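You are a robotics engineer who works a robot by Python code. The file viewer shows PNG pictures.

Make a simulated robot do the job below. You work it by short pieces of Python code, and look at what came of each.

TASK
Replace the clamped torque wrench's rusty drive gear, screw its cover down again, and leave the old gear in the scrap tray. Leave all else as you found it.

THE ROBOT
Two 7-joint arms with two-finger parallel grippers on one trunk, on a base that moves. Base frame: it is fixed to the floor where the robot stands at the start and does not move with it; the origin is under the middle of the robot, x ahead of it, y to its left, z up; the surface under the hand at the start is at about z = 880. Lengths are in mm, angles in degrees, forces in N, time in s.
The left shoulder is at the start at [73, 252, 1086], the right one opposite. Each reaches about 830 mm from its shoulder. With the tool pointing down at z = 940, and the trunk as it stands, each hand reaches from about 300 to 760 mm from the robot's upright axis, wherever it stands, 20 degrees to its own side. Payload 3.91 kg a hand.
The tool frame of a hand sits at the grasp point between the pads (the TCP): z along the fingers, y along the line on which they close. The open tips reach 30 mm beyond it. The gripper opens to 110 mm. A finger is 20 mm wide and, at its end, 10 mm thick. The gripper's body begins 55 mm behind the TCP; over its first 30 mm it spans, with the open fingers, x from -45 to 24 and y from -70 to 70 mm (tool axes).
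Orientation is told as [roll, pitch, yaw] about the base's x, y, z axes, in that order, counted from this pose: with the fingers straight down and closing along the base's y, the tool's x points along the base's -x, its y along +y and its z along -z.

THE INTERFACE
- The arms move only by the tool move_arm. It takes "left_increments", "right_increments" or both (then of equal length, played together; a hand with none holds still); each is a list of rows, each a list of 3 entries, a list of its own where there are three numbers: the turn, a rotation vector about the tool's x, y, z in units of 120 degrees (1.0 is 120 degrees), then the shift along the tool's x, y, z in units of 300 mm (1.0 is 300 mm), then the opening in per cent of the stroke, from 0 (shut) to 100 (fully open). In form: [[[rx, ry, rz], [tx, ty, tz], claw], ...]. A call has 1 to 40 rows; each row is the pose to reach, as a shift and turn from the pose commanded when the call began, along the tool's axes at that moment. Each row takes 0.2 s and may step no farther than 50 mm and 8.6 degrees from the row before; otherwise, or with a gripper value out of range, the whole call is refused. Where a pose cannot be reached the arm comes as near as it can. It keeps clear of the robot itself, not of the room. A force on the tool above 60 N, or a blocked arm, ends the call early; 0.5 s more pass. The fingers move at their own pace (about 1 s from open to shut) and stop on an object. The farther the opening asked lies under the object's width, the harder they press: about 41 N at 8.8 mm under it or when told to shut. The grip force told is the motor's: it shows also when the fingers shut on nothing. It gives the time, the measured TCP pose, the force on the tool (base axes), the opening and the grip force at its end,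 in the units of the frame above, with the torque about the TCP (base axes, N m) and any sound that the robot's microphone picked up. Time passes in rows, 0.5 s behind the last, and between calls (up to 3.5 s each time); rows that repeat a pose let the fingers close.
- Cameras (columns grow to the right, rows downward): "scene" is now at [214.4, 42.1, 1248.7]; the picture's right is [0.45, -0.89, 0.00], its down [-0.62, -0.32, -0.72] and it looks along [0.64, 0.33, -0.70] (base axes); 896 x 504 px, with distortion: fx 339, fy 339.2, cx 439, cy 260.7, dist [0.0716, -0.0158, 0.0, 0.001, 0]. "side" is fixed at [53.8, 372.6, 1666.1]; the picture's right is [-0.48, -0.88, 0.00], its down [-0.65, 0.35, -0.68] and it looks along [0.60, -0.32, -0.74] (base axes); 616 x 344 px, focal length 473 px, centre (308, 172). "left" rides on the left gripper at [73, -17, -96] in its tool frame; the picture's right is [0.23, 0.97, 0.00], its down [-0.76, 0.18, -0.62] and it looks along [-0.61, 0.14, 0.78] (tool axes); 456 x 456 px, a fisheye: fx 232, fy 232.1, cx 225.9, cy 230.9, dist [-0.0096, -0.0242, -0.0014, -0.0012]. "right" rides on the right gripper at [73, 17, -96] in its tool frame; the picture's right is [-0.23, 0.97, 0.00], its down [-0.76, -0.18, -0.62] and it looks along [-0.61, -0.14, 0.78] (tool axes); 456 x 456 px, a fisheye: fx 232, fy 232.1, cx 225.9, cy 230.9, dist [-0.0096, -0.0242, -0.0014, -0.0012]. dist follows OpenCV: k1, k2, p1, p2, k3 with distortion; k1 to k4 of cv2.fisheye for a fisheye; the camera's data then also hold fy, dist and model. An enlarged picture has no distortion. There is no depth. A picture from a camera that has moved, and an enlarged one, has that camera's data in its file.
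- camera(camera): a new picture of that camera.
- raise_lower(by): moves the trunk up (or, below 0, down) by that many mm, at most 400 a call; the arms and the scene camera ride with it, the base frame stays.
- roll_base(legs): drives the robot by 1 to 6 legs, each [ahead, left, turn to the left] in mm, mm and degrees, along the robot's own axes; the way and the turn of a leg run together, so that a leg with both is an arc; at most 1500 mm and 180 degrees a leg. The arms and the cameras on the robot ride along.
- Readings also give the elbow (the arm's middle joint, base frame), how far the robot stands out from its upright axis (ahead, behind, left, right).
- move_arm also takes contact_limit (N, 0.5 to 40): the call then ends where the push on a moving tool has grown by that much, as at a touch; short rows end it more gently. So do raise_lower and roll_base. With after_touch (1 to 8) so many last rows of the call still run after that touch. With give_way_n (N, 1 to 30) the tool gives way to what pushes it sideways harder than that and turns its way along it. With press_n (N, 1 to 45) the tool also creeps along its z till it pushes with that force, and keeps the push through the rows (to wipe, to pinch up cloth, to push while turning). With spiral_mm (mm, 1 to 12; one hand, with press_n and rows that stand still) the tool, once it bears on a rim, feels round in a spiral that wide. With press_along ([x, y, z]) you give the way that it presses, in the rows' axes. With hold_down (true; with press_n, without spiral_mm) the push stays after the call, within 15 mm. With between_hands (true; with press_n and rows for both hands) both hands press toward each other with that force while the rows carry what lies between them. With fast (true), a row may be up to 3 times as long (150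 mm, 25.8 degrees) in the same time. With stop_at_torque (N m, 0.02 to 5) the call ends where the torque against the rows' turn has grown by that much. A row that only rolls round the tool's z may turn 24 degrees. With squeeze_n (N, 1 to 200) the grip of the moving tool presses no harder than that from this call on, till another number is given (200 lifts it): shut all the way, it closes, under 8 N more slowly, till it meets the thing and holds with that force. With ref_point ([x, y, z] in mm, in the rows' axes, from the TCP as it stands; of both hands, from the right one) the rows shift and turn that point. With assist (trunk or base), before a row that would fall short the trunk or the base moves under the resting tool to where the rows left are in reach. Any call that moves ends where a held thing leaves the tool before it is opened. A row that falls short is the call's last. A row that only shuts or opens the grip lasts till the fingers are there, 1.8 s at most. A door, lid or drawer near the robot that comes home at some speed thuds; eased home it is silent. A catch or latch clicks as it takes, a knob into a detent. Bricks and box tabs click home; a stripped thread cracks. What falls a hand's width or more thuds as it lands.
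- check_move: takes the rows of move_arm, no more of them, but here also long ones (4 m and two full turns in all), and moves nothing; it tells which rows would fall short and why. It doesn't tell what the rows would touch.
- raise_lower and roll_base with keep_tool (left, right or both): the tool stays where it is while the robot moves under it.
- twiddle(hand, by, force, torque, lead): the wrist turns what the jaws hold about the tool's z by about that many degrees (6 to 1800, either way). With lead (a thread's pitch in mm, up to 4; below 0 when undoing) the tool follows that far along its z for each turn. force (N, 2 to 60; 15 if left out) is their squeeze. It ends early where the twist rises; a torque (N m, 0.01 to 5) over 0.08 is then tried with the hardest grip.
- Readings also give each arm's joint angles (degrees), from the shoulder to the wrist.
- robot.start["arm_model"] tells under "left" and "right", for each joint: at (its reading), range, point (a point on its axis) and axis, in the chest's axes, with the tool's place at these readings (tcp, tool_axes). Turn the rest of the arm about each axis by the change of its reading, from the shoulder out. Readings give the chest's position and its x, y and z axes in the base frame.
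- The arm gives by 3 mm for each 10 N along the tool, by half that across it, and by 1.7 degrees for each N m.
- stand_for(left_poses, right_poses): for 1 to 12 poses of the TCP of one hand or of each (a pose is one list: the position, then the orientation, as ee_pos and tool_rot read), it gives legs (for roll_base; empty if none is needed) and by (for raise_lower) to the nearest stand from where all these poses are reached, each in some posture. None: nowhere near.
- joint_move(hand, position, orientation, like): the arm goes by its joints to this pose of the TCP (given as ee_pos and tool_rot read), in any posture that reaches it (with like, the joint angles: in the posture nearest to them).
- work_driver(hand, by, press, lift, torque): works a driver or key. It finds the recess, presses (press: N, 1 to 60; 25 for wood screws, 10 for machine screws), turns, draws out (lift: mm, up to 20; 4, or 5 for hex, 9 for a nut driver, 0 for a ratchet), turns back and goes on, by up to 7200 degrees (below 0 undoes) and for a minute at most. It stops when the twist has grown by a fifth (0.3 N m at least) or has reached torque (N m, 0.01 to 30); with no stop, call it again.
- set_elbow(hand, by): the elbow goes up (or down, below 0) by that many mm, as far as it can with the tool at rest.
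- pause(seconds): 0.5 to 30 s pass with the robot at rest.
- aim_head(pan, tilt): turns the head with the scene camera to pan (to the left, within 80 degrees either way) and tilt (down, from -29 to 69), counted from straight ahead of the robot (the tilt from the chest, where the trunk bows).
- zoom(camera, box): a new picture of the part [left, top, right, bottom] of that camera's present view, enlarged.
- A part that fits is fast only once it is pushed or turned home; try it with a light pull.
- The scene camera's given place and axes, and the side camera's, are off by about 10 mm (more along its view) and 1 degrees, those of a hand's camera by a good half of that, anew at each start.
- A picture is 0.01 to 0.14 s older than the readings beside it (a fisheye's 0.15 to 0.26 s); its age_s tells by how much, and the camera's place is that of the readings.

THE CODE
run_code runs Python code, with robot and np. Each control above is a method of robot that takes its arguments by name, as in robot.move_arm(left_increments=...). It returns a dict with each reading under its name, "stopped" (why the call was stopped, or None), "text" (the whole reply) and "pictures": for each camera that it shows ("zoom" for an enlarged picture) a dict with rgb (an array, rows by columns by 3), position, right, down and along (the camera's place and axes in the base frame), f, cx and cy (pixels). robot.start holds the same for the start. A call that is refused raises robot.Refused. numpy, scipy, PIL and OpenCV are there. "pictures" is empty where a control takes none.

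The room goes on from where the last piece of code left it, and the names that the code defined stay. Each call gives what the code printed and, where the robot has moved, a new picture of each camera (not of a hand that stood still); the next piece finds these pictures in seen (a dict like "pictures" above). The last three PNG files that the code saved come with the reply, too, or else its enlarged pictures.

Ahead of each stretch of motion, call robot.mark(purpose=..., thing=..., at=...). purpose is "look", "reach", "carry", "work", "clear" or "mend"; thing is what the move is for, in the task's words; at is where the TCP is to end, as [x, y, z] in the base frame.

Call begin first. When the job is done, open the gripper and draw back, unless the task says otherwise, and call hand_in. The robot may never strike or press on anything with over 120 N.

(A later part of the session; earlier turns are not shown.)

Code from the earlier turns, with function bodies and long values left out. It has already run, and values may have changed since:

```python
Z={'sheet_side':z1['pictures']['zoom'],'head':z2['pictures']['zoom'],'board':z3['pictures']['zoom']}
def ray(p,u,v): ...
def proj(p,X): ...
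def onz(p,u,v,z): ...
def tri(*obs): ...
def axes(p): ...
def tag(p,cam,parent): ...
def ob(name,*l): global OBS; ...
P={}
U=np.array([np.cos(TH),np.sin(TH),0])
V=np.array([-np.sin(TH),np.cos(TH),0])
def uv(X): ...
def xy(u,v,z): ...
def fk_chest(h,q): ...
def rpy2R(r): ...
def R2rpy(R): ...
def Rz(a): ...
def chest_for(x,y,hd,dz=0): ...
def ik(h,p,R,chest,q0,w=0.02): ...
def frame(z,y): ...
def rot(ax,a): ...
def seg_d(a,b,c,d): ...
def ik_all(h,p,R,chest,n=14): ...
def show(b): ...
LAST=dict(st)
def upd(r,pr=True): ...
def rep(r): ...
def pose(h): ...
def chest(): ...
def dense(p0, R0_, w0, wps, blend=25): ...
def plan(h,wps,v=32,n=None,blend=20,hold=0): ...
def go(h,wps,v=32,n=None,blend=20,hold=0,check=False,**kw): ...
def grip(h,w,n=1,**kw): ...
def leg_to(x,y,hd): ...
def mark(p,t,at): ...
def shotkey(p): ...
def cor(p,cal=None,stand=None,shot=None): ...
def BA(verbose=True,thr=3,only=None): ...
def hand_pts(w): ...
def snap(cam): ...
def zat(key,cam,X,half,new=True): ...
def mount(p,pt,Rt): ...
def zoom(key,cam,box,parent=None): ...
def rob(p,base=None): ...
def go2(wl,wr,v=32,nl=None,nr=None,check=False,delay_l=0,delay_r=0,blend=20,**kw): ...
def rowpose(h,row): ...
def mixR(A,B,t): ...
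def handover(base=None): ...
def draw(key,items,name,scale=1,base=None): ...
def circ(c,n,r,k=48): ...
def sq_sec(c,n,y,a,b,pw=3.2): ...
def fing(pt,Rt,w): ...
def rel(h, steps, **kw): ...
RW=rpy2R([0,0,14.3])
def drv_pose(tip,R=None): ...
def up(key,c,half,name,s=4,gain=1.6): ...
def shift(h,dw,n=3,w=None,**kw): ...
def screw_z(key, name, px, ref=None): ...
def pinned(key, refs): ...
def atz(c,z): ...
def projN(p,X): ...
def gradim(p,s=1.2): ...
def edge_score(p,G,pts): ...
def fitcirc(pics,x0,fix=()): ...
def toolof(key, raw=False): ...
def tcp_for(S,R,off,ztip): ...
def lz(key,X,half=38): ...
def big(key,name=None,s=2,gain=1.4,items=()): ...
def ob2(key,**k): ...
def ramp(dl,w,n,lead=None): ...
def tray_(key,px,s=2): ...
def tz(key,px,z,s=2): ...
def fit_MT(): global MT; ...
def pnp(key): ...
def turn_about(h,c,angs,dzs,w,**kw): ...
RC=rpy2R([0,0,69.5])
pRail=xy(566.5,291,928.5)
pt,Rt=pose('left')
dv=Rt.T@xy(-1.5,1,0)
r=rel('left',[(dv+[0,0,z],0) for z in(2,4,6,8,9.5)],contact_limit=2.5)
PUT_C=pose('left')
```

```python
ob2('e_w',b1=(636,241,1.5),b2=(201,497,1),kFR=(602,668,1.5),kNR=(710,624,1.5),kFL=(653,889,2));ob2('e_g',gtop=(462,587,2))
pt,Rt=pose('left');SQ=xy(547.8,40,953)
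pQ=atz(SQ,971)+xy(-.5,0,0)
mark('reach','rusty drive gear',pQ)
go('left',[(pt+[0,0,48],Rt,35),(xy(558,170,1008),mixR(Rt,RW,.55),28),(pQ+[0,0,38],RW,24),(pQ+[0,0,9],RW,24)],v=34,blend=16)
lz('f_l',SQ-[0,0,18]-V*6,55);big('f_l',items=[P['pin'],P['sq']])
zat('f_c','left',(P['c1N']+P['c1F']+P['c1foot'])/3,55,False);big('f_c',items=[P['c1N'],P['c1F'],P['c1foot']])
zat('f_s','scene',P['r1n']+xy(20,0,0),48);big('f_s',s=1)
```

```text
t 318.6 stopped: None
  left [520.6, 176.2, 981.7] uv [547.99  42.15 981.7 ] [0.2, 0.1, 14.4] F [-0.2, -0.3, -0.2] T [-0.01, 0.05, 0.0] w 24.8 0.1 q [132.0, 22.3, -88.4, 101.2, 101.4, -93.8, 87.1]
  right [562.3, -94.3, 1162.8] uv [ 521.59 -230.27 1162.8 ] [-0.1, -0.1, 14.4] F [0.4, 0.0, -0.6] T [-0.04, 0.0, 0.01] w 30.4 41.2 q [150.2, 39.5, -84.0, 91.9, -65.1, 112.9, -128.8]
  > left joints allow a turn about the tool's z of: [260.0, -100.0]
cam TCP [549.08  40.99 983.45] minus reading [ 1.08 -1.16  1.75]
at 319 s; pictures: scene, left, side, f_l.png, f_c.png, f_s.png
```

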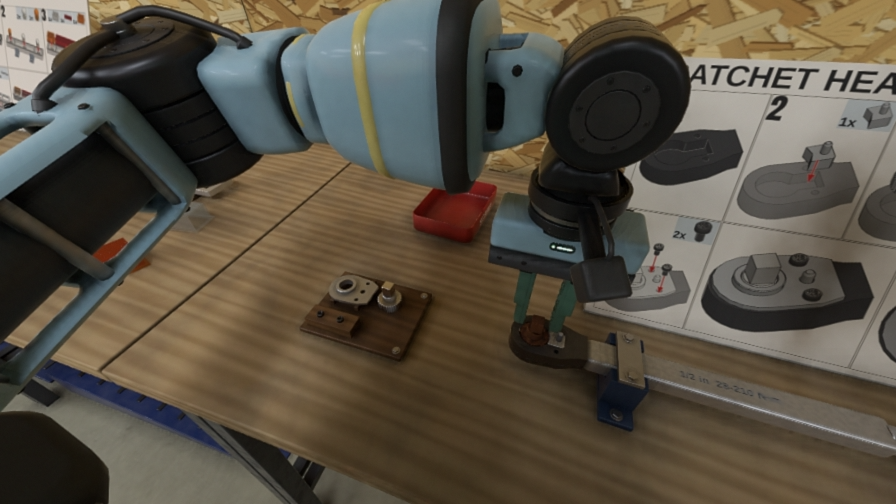

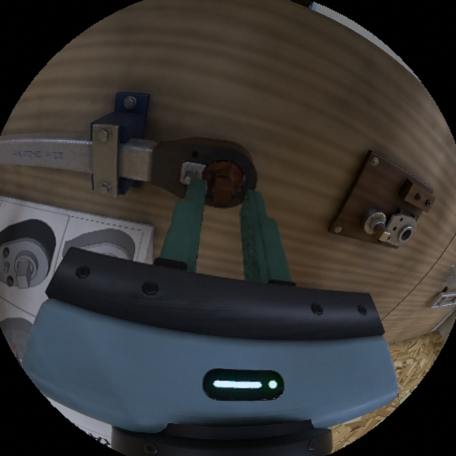

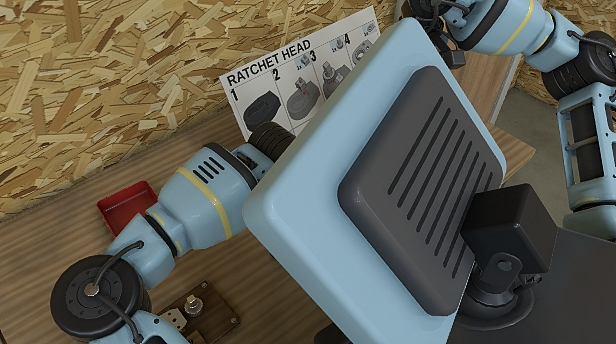

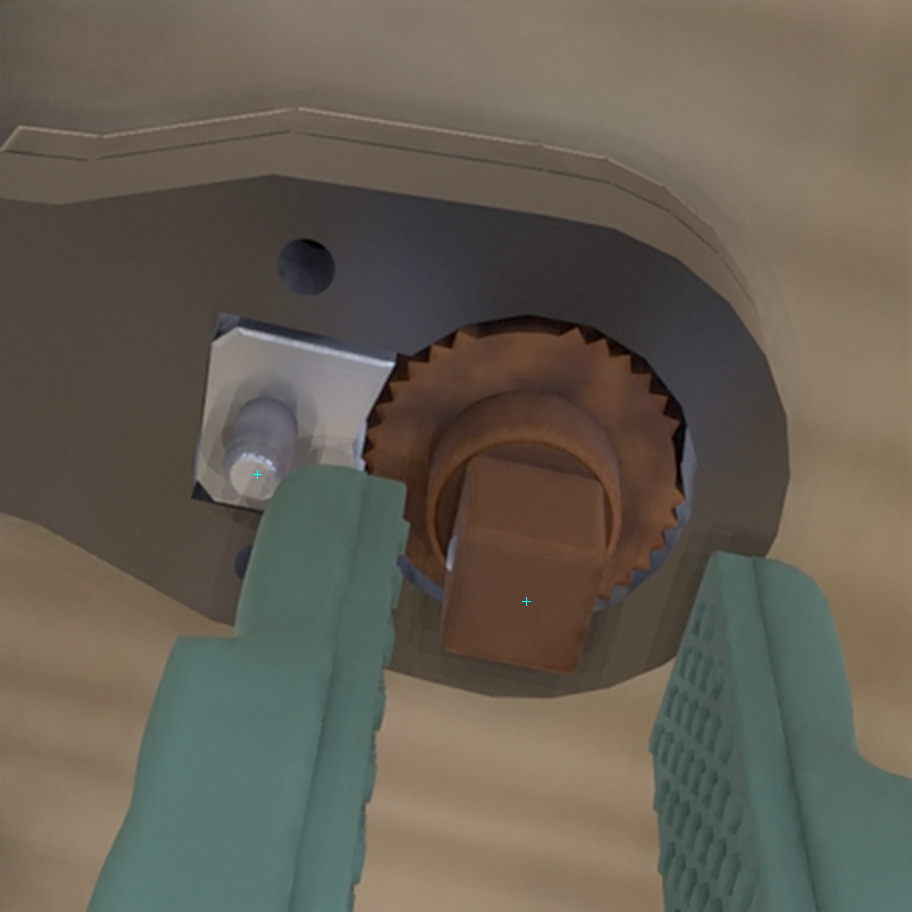

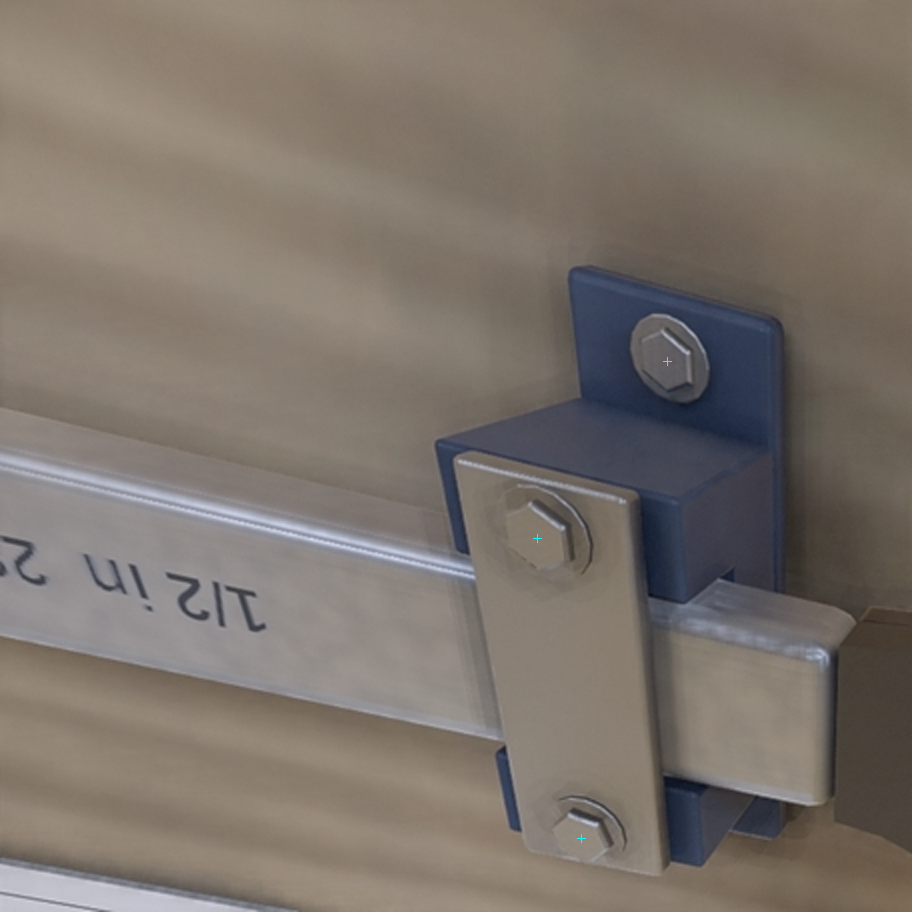

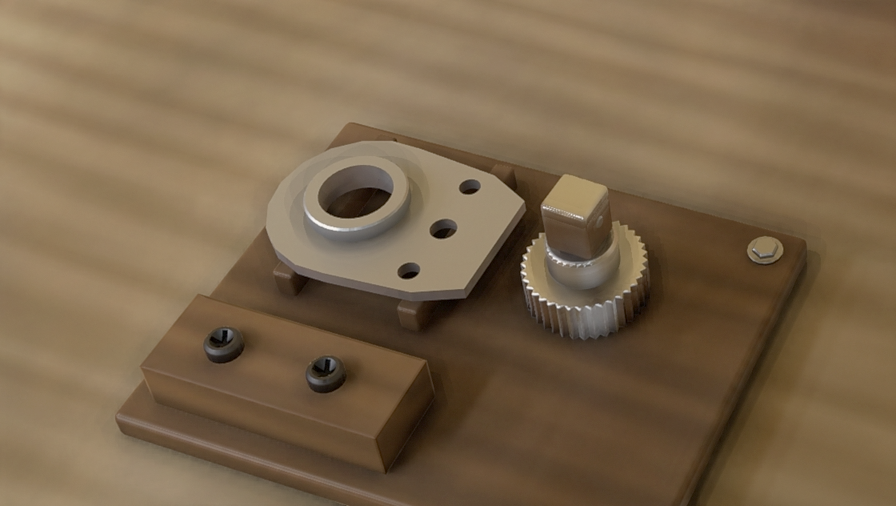

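```python
ob2('f_c',c1N=(536,537),c1F=(580,838),c1foot=(666,361));ob2('f_l',pin=(253,474,3))
t,R=pnp('f_l')
pf=cor('f_l');sqW=onz(pf,520.5/2-.25,603/2-.25,953);print(uv(sqW),[uv(onz(pf,a/2,b/2,953)) for a,b in[(460,536),(604,553),(576,673),(442,650)]])
sT=R.T@(sqW-t);dl=sT-np.array([0,.2,19.]);print(sT,dl)
pt,Rt=pose('left');mark('reach','rusty drive gear',pt+Rt@dl)
r=rel('left',ramp(dl,19,4,.5),contact_limit=3)
if r['stopped'] is None: rel('left',[([0,0,0],0),([0,0,0],0)],squeeze_n=30)
PICK_G=pose('left')
lz('g_l',SQ-[0,0,18]-V*6,55);big('g_l')
zat('g_c','left',(P['c1N']+P['c1F']+P['c1foot'])/3,55,False);big('g_c',items=[P['c1N'],P['c1F'],P['c1foot']])
```

```text
pnp [ 0.22  0.08  0.06 -0.    0.   -0.  ] res [-0.1  0.2 -0.  -0.1 -0.   0.   0.4 -0.2]
camTCP [549.12  41.24 983.46] reading [547.99  42.15 981.7 ] [ 0.08  0.04 14.39]
[547.92  39.67 953.  ] [array([542.87,  33.35, 953.  ]), array([541.6 ,  45.49, 953.  ]), array([553.74,  46.11, 953.  ]), array([554.18,  34.08, 953.  ])]
[ 1.19 -1.61 30.45] [ 1.19 -1.81 11.45]
t 319.7 stopped: None
  left [519.4, 171.4, 970.5] uv [545.64  37.8  970.5 ] [0.3, 0.2, 14.4] F [0.7, 0.1, 0.0] T [0.0, -0.02, -0.02] w 18.5 0.0 q [131.0, 21.9, -89.0, 101.8, 100.3, -92.9, 87.8]
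  right [562.3, -94.3, 1163.2] uv [ 521.59 -230.27 1163.2 ] [-0.1, -0.2, 14.4] F [0.6, -0.2, -0.8] T [-0.01, -0.04, 0.0] w 30.4 40.9 q [150.3, 39.5, -84.0, 91.9, -65.1, 112.9, -128.8]
  > left joints allow a turn about the tool's z of: [260.0, -100.0]
t 320.7 stopped: None
  left [519.3, 172.2, 971.1] uv [545.74  38.6  971.1 ] [-0.1, -0.1, 14.4] F [-0.3, 1.4, 0.7] T [0.08, 0.01, 0.0] w 12.3 24.1 q [130.9, 22.2, -88.9, 102.1, 100.1, -92.7, 87.8]
  right [562.3, -94.2, 1163.2] uv [ 521.61 -230.17 1163.2 ] [-0.1, -0.2, 14.4] F [-0.2, 1.1, -0.2] T [0.01, 0.02, -0.01] w 30.4 40.8 q [150.3, 39.5, -84.0, 91.9, -65.1, 112.9, -128.8]
  > left joints allow a turn about the tool's z of: [260.0, -100.0]
cam TCP [547.48  39.37 971.73] minus reading [1.73 0.77 0.63]
at 321 s; pictures: scene, left, side, g_l.png, g_c.png
```

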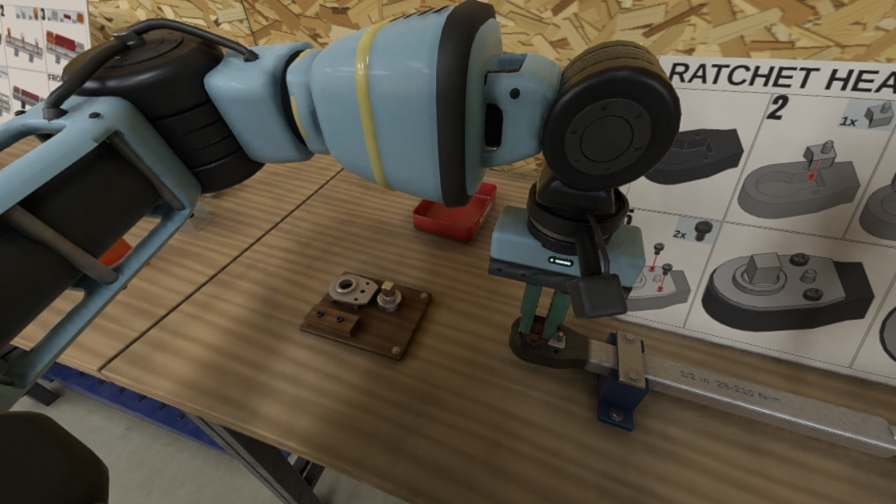

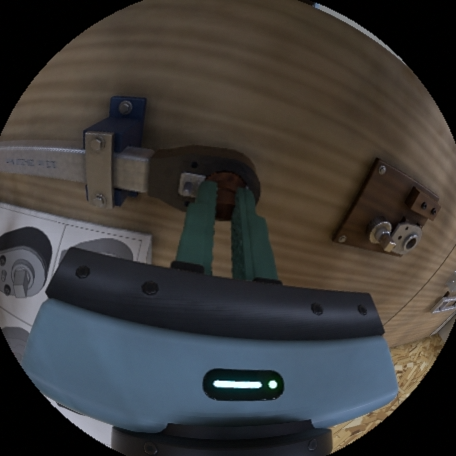

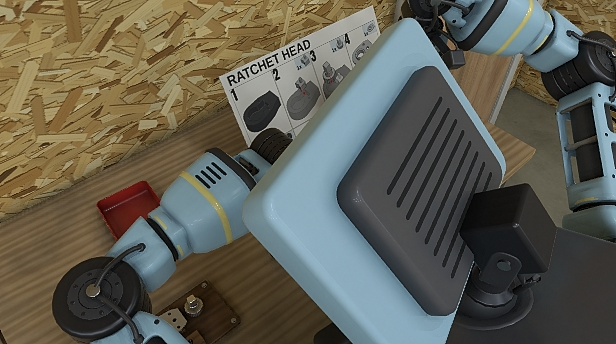

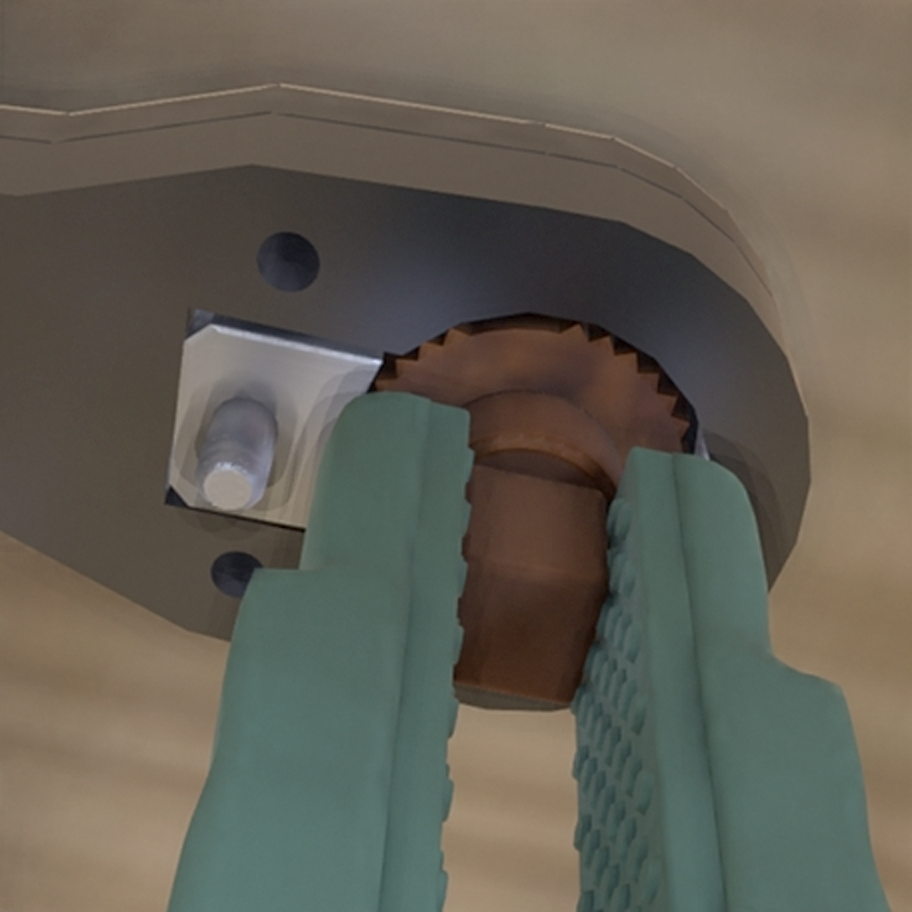

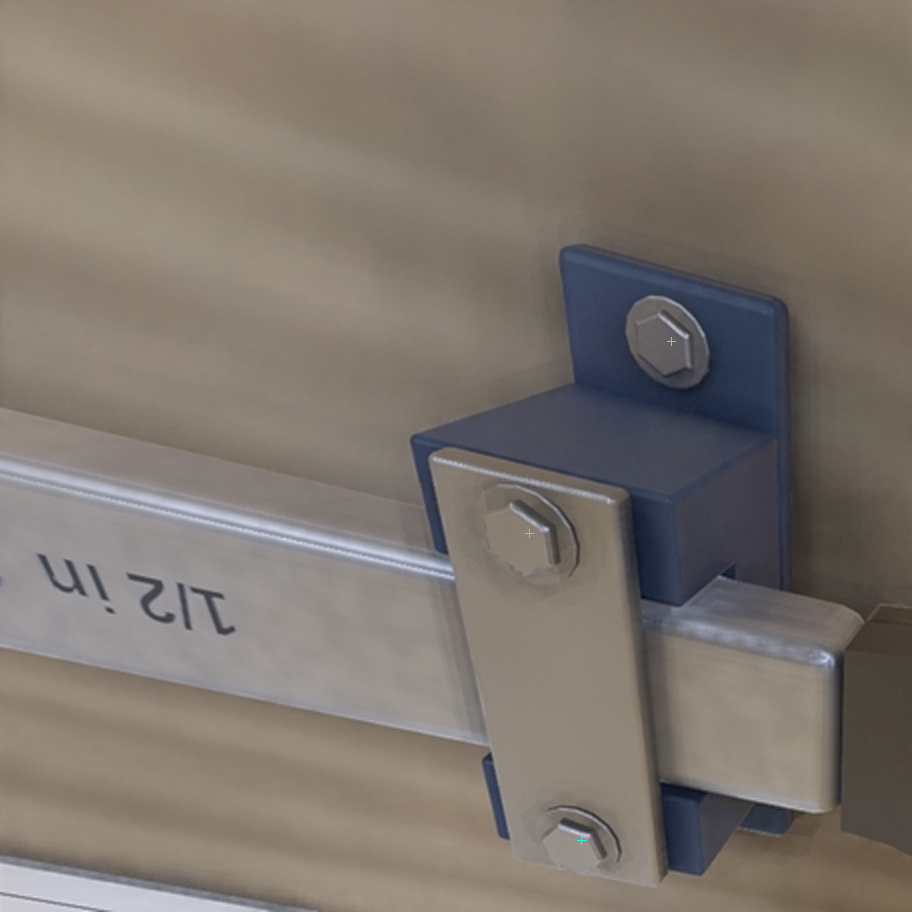

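```python
ob2('g_c',c1N=(519,535),c1F=(574,844),c1foot=(662,344));ob2('g_l',pin=(229,488,3));t,R=pnp('g_l')
pt,Rt=pose('left');mark('carry','rusty drive gear',pt+[0,0,24])
dv=Rt.T@(V*.8+U*.3)
r=rel('left',[(dv+Rt.T@[0,0,z],0) for z in(0.2,2,6,11,17,24)],contact_limit=5)
zat('h_s','scene',P['sN']+[0,0,8],42);big('h_s',s=1)
lz('h_l',SQ-[0,0,10]-V*6,55);big('h_l')
```

```text
pnp [ 0.79 -0.76  0.75  0.01  0.02 -0.01] res [ 0.1  0.9 -0.4  0.4  0.6 -0.2  0.1 -2.1]
camTCP [547.15  40.16 970.65] reading [545.74  38.6  971.1 ] [-0.14 -0.06 14.29]
t 322.4 stopped: None
  left [518.9, 173.9, 994.6] uv [545.78  40.34 994.6 ] [-0.2, 0.0, 14.5] F [-0.9, -0.5, -0.5] T [-0.04, 0.01, -0.02] w 12.3 23.5 q [132.7, 22.1, -87.0, 101.1, 102.2, -94.9, 87.4]
  right [562.3, -94.3, 1163.2] uv [ 521.59 -230.27 1163.2 ] [-0.1, -0.2, 14.4] F [1.2, -1.2, -0.9] T [0.0, 0.01, -0.02] w 30.4 41.1 q [150.3, 39.5, -84.0, 91.9, -65.1, 112.9, -128.8]
  > left joints allow a turn about the tool's z of: [260.0, -100.0]
cam TCP [547.59  40.19 994.99] minus reading [ 1.81 -0.16  0.39]
at 322 s; pictures: scene, left, side, h_s.png, h_l.png
```

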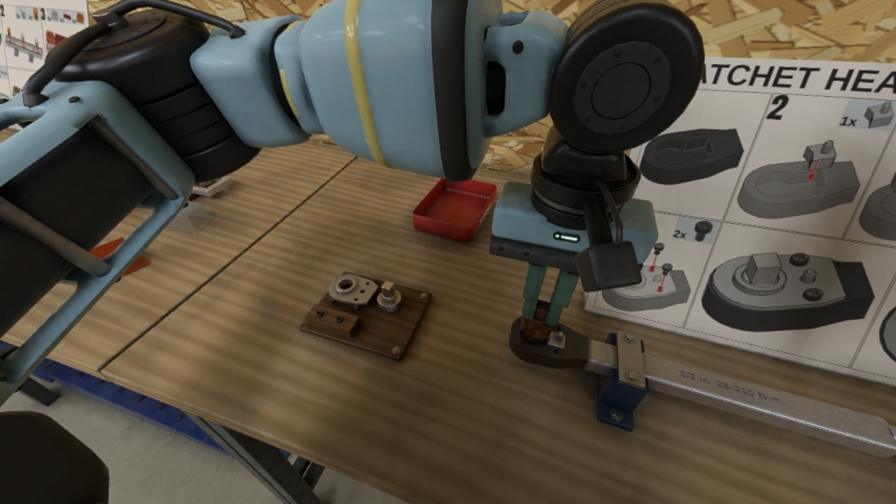

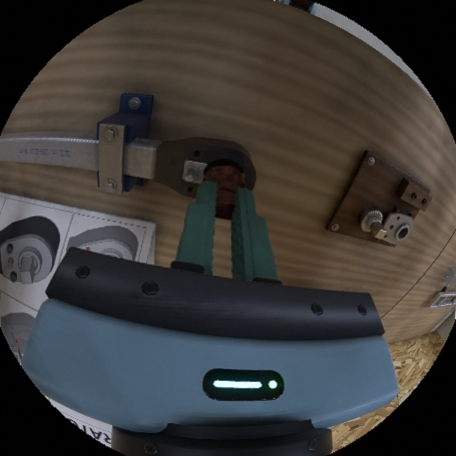

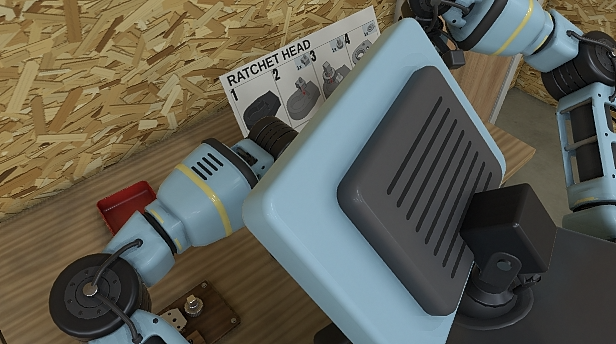

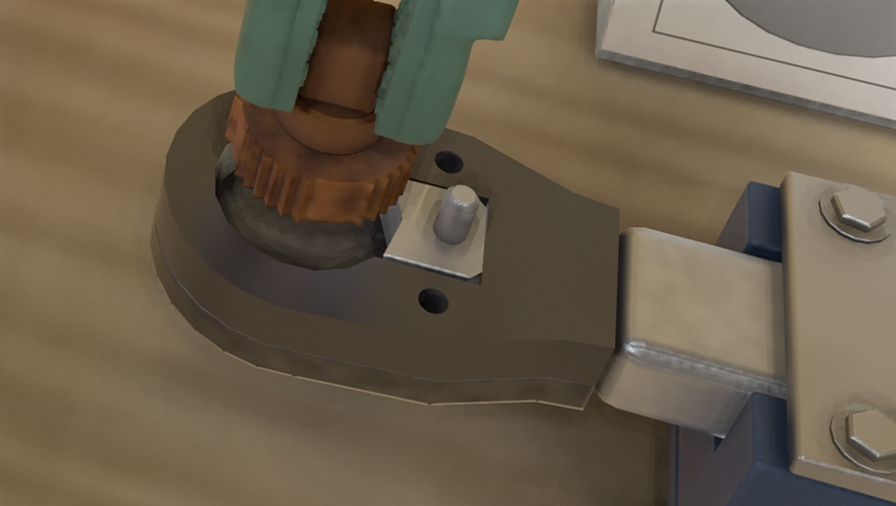

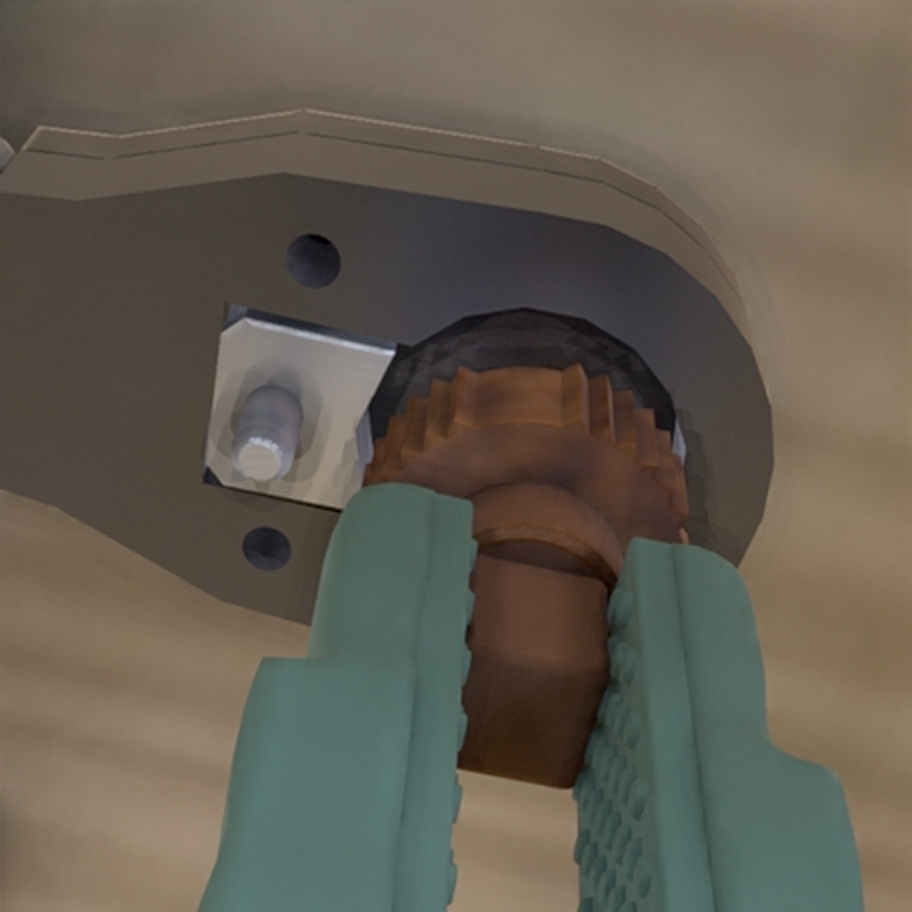

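```python
pt,Rt=pose('left');RT=rpy2R([0,0,10]);pT=xy(783,211,936)
wp=[(xy(590,90,1010),Rt),(xy(740,205,1005),RT),(pT+[0,0,50],RT),(pT+[0,0,10],RT)]
rows=plan('left',wp,34,blend=18);c=robot.check_move(left_increments=rows)['text'];print(c)
if c.startswith('every'):
    mark('carry','rusty drive gear',pT)
    go('left',wp,v=34,blend=18)
    zat('i_s','scene',P['sN']+[0,0,8],42);big('i_s',s=1)
    pt,Rt=pose('left');lz('i_l',pt+Rt@[0,0,50],110);big('i_l')
```

```text
every row is in reach
t 325.2 stopped: None
  left [709.1, 397.6, 946.6] uv [785.34 210.13 946.6 ] [0.0, 0.1, 10.2] F [-0.2, 1.1, -1.4] T [-0.03, 0.02, -0.01] w 12.3 23.7 q [127.0, 22.1, -92.1, 45.8, 93.9, -94.0, 27.1]
  right [562.4, -94.2, 1163.3] uv [ 521.71 -230.19 1163.3 ] [-0.1, -0.2, 14.4] F [0.7, 0.2, -1.9] T [-0.03, 0.0, -0.02] w 30.4 41.1 q [150.6, 39.4, -83.8, 91.6, -65.0, 113.2, -128.8]
  > left joints allow a turn about the tool's z of: [190.0, -140.0]
cam TCP [787.65 210.85 949.2 ] minus reading [2.32 0.71 2.6 ]
at 325 s; pictures: scene, left, side, i_s.png, i_l.png
```

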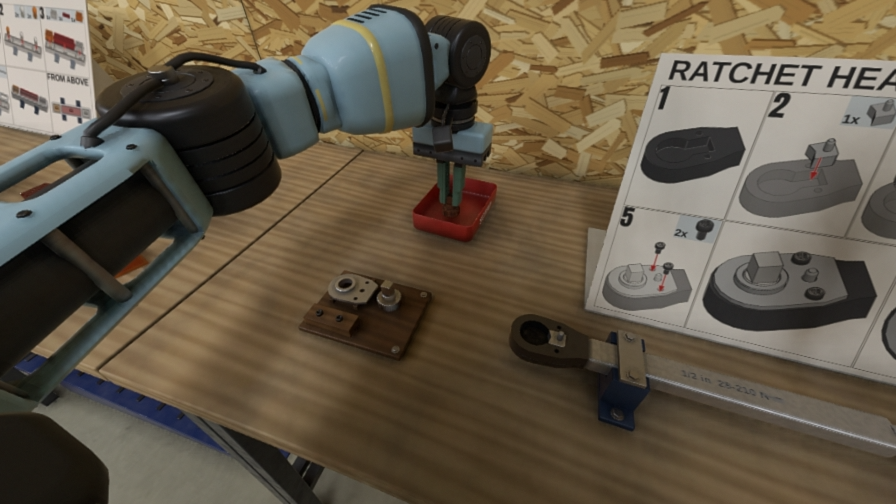

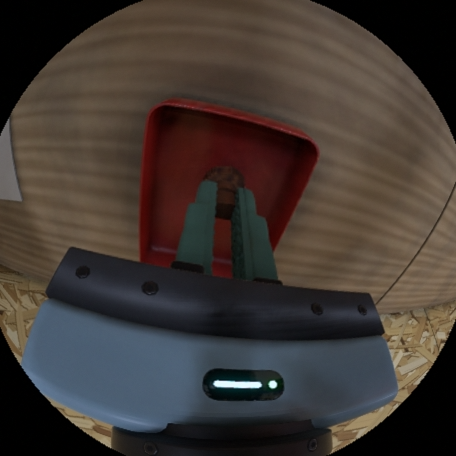

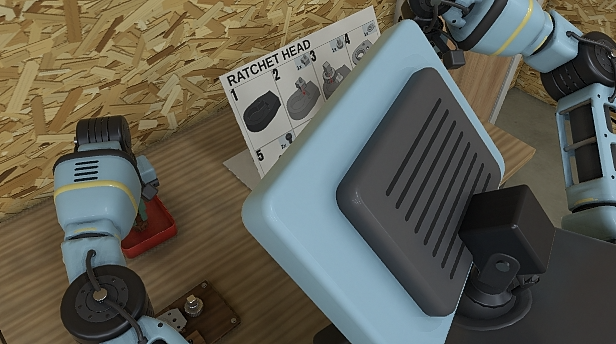

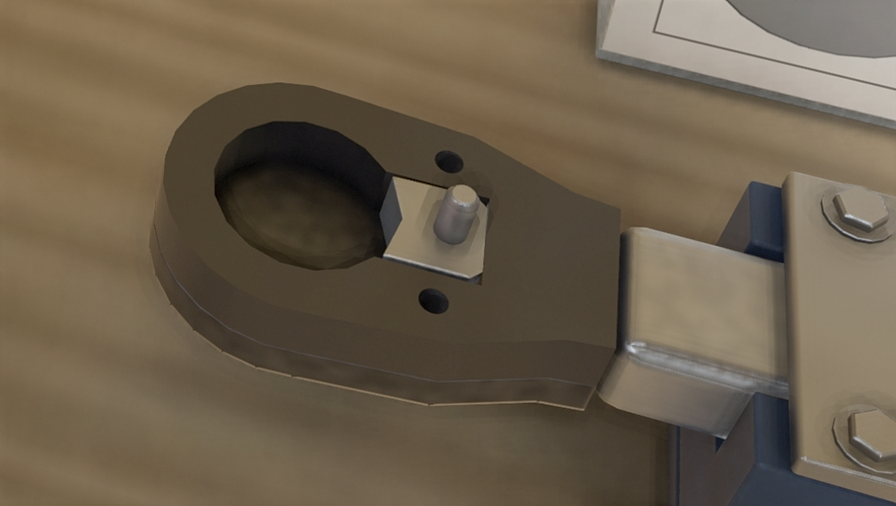

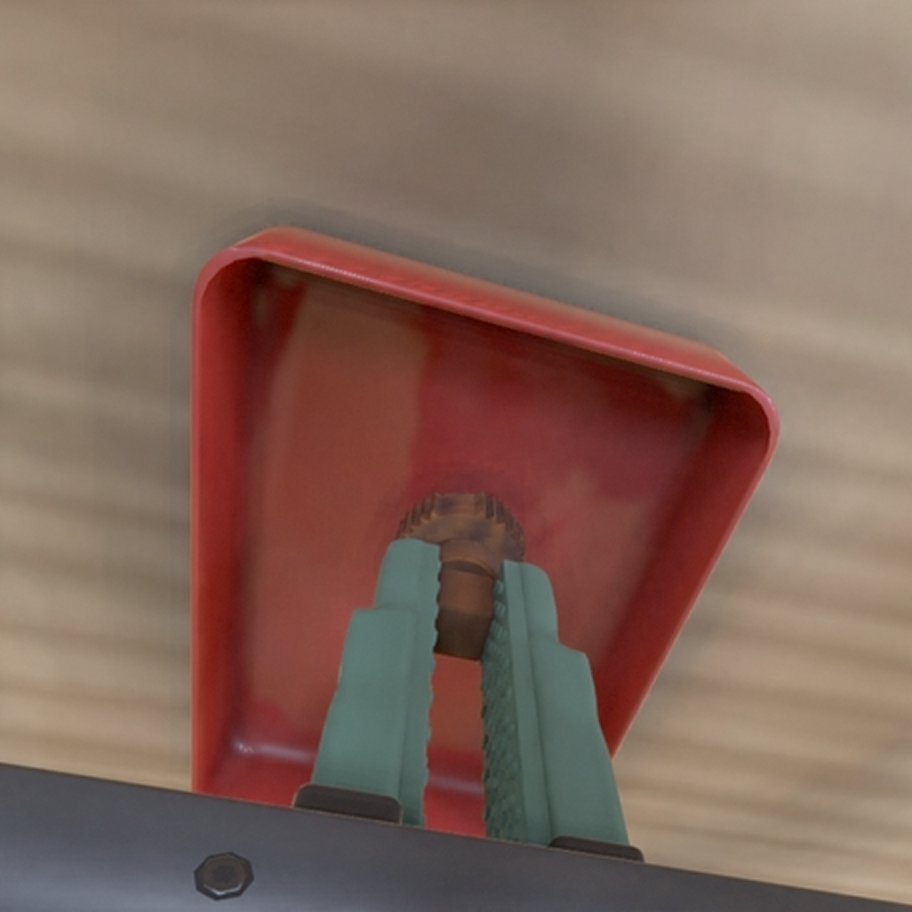

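```python
pt,Rt=pose('left');mark('carry','rusty drive gear',pt-[0,0,12])
r=rel('left',[([0,0,z],0) for z in(4,8,11,14,17)],contact_limit=2.5)
pe=cor('e_g');sk=shotkey(Z['e_g'])
O_=LAST.copy();t,R=pnp('e_g');pe=cor('e_g')
cs=np.array([uv(onz(pe,a/2,b/2,922.3)) for a,b in[(333,518),(511,452),(588,666),(420,724)]]);print(cs,cs.mean(0))
ed=np.roll(cs,-1,0)-cs;ang=(np.degrees(np.arctan2(ed[:,1],ed[:,0]))+45)%90-45;print(ang)
if r['stopped']:
    mark('clear','rusty drive gear',pose('left')[0]+[0,0,50]);grip('left',24)
    GN=xy(*cs.mean(0));RGN=rpy2R([0,0,14.3+ang.mean()]);pGN=atz(GN,922.3+18.5)+xy(-1.5,0,-1)
    pt,Rt=pose('left');mark('reach','new drive gear',pGN)
    go('left',[(pt+[0,0,52],Rt,24),(pGN+[0,0,45],RGN,24),(pGN+[0,0,10],RGN,24)],v=34,blend=18)
    lz('j_l',GN-[0,0,18],55);big('j_l',items=[GN])
    zat('j_w','left',GN+xy(-15,10,-25),100,False);big('j_w',items=[P[n] for n in('b1','b2','gtop','kNR','kFR','kNL','kFL')])
    zat('j_s','scene',pT-[0,0,40],42);big('j_s',s=1)
```

```text
t 326.7 stopped: stopped in row 5 (left hand): the force on the tool changed by as much as was asked; the commanded pose now lies on the row's line, as far along as the tool got
  left [709.3, 397.2, 935.2] uv [785.43 209.7  935.2 ] [-0.1, 0.0, 10.2] F [-1.2, -0.4, -0.5] T [-0.03, -0.04, -0.01] w 12.3 23.3 q [125.9, 22.7, -91.9, 47.0, 93.4, -93.1, 27.7]
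  right [562.3, -94.4, 1163.1] uv [ 521.56 -230.36 1163.1 ] [-0.1, -0.2, 14.4] F [-0.1, -0.1, 0.5] T [-0.06, -0.01, -0.02] w 30.4 41.0 q [150.6, 39.4, -83.8, 91.6, -65.0, 113.2, -128.8]
  > left joints allow a turn about the tool's z of: [200.0, -140.0]
  > stopped in row 5 (left hand): the force on the tool changed by as much as was asked; the commanded pose now lies on the row's line, as far along as the tool got
pnp [ 1.06 -0.42 -0.4   0.02  0.04  0.01] res [ 0.1 -1.   1.4  0.2  0.4 -0.2 -0.5  0.   0.2  0.1 -0.6  0.4]
camTCP [569.68 290.2  935.49] reading [785.43 209.7  935.2 ] [ 0.29  0.22 69.66]
[[573.21 221.07 922.3 ]
 [561.45 221.99 922.3 ]
 [562.32 234.1  922.3 ]
 [574.15 233.21 922.3 ]] [567.78 227.59 922.3 ]
[-4.49 -4.07 -4.34 -4.43]
t 327.2 stopped: None
  left [709.2, 397.4, 935.6] uv [785.38 209.92 935.6 ] [-0.1, 0.0, 9.6] F [0.0, -0.4, 0.5] T [-0.01, 0.04, 0.01] w 23.9 0.2 q [125.9, 22.5, -91.8, 46.5, 93.3, -93.1, 26.8]
  right [562.4, -94.4, 1163.2] uv [ 521.66 -230.39 1163.2 ] [-0.1, -0.2, 14.4] F [0.3, 0.1, -1.2] T [0.0, -0.03, 0.01] w 30.4 40.4 q [150.6, 39.4, -83.8, 91.6, -65.0, 113.2, -128.8]
  > left joints allow a turn about the tool's z of: [200.0, -140.0]
t 329.9 stopped: None
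  left [491.3, 356.4, 949.5] uv [564.11 224.01 949.5 ] [0.3, 0.1, 10.0] F [0.5, -0.2, -0.4] T [-0.03, -0.03, 0.02] w 23.9 0.0 q [128.9, 52.3, -90.0, 115.2, 97.2, -94.0, 66.5]
  right [562.1, -94.4, 1163.7] uv [ 521.37 -230.31 1163.7 ] [-0.1, -0.2, 14.4] F [-0.2, 0.0, -0.3] T [0.0, 0.02, 0.02] w 30.4 40.9 q [150.3, 39.5, -83.8, 91.8, -65.1, 113.0, -128.8]
  > left joints allow a turn about the tool's z of: [240.0, -100.0]
cam TCP [565.54 223.33 949.41] minus reading [ 1.44 -0.68 -0.09]
at 330 s; pictures: scene, left, side, j_l.png, j_w.png, j_s.png
```

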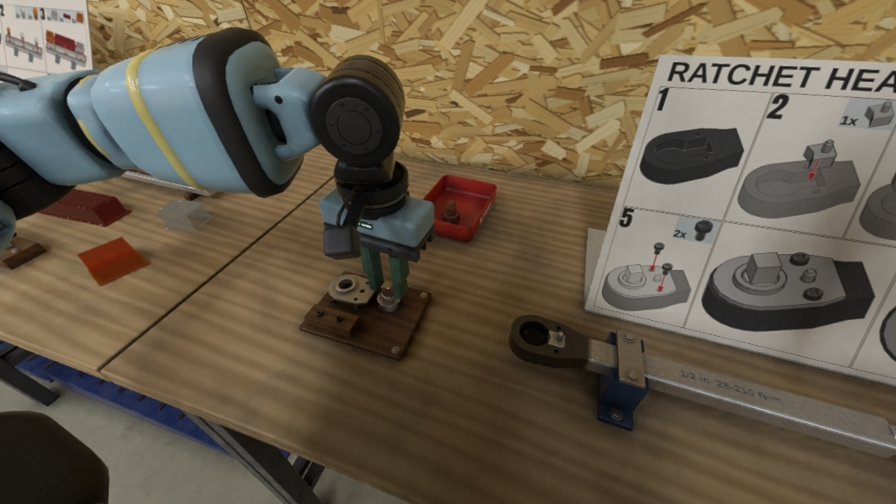

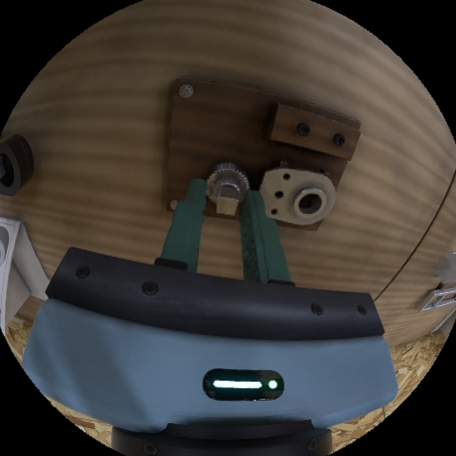

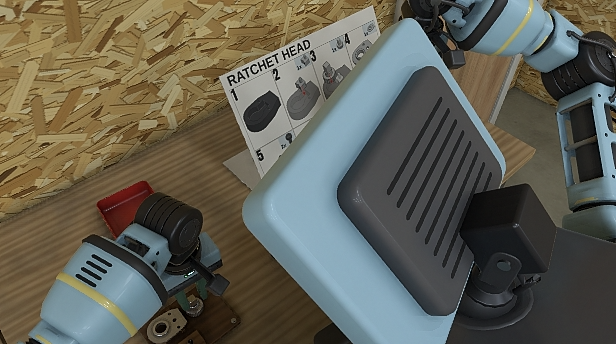

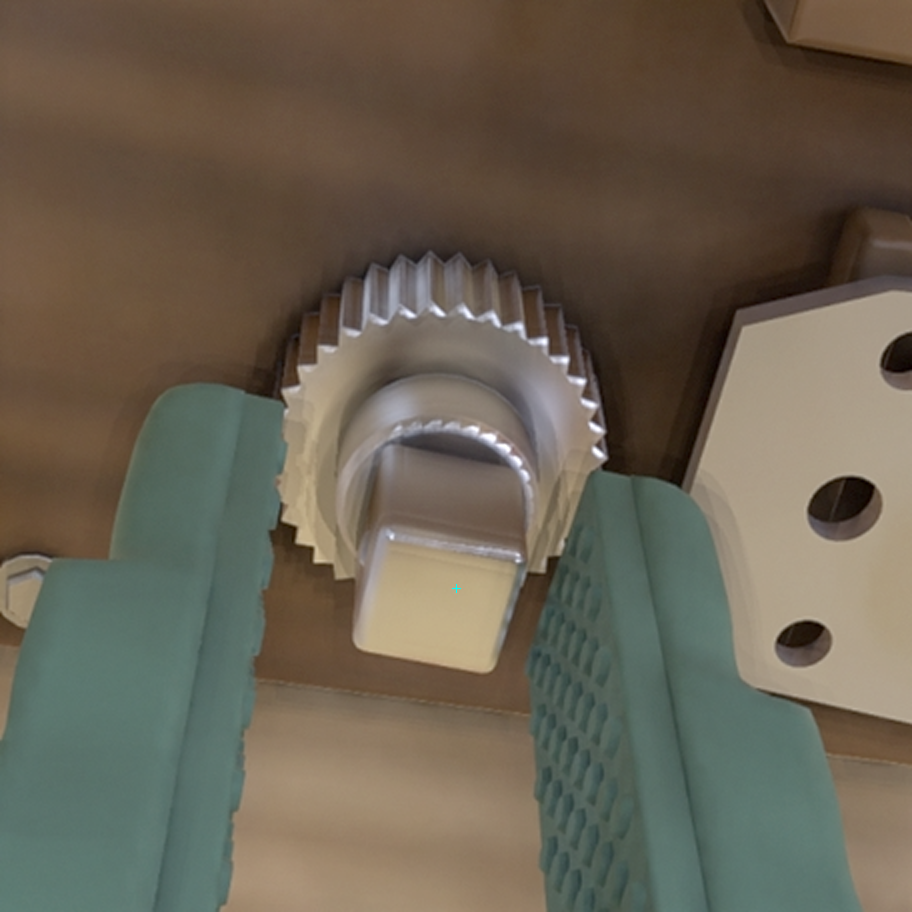

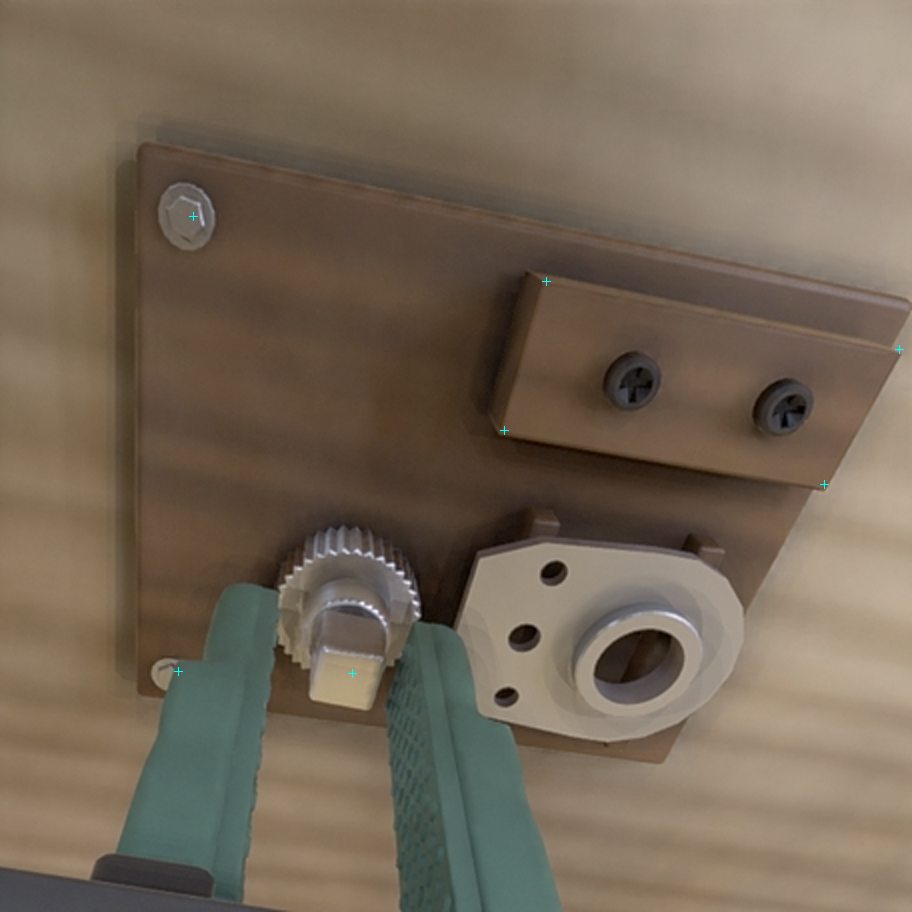

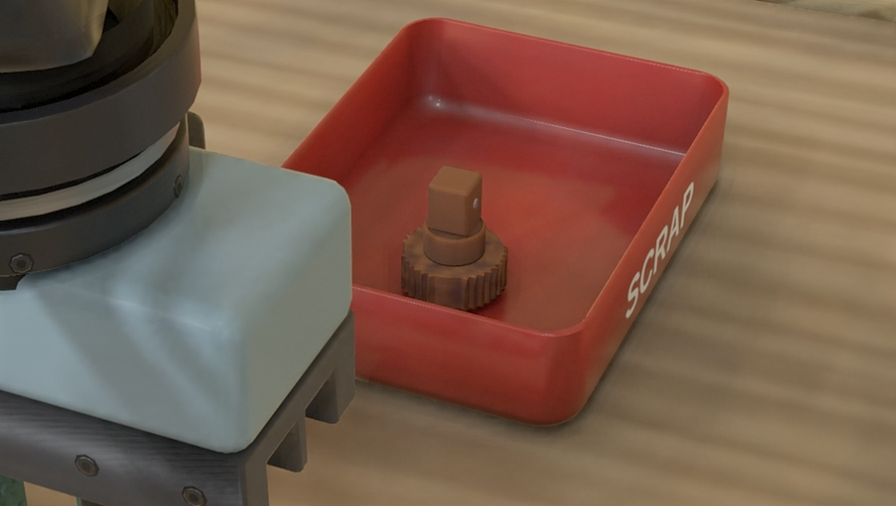

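```python
ob2('j_w',b1=(186,217,1),kFR=(501,435,1.5),kNR=(542,283,1.5),kFL=(825,489,1.5),kNL=(900,352,1.5));ob2('j_l',gtop=(439,600,2))
t,R=pnp('j_l');gT=R.T@(P['gtop']-t);s=tz('j_l',(439,600),gT[2]);print(gT,s)
print([tz('j_l',p,gT[2]) for p in[(384,529),(525,556),(493,673),(354,645)]])
dl=s-np.array([0,.2,18.]);print(dl)
pt,Rt=pose('left');mark('reach','new drive gear',pt+Rt@dl)
r=rel('left',ramp(dl,19,4,.5),contact_limit=3)
if r['stopped'] is None: rel('left',[([0,0,0],0),([0,0,0],0)],squeeze_n=40)
PICK_GN=pose('left')
lz('k_l',GN-[0,0,18],55);big('k_l',items=[GN])
zat('k_w','left',GN+xy(-15,10,-25),100,False);big('k_w',items=[P[n] for n in('b1','b2','gtop','kNR','kFR','kNL','kFL')])
```

```text
pnp [ 0.93 -1.01  1.23  0.01  0.01 -0.  ] res [ 0.5  0.2 -0.2 -0.6  0.3  0.2 -0.6 -0.3 -0.3  0.1  0.3 -0.1]
camTCP [565.36 224.26 947.82] reading [564.11 224.01 949.5 ] [ 0.26  0.08 10.04]
[-2.34  2.98 25.55] [-2.4   2.9  25.55]
[array([ 3.2 , -3.09, 25.55]), array([ 3.42,  8.78, 25.55]), array([-8.58,  9.22, 25.55]), array([-8.52, -3.1 , 25.55])]
[-2.4   2.7   7.55]
t 331.1 stopped: None
  left [493.1, 362.0, 942.2] uv [567.24 228.99 942.2 ] [0.3, 0.1, 10.0] F [-0.5, -0.4, 0.1] T [0.03, 0.01, -0.02] w 18.9 0.0 q [128.1, 52.9, -90.2, 114.9, 96.3, -93.4, 65.5]
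  right [562.4, -94.4, 1163.1] uv [ 521.66 -230.39 1163.1 ] [-0.1, -0.2, 14.4] F [-0.4, 0.6, -0.4] T [0.01, -0.01, 0.01] w 30.4 40.8 q [150.2, 39.5, -83.9, 91.8, -65.1, 113.0, -128.8]
  > left joints allow a turn about the tool's z of: [230.0, -100.0]
t 331.9 stopped: None
  left [493.1, 362.0, 942.2] uv [567.24 228.99 942.2 ] [0.3, 0.1, 10.0] F [-0.5, 0.4, 0.5] T [0.0, 0.01, -0.01] w 11.8 40.8 q [128.1, 52.9, -90.2, 114.9, 96.3, -93.4, 65.5]
  right [562.3, -94.3, 1163.2] uv [ 521.59 -230.27 1163.2 ] [-0.1, -0.2, 14.4] F [-1.3, 0.2, -0.9] T [0.0, 0.01, 0.01] w 30.4 41.1 q [150.2, 39.5, -83.9, 91.8, -65.1, 113.0, -128.8]
  > left joints allow a turn about the tool's z of: [230.0, -100.0]
cam TCP [568.02 228.49 942.36] minus reading [ 0.79 -0.49  0.16]
at 332 s; pictures: scene, left, side, k_l.png, k_w.png
```

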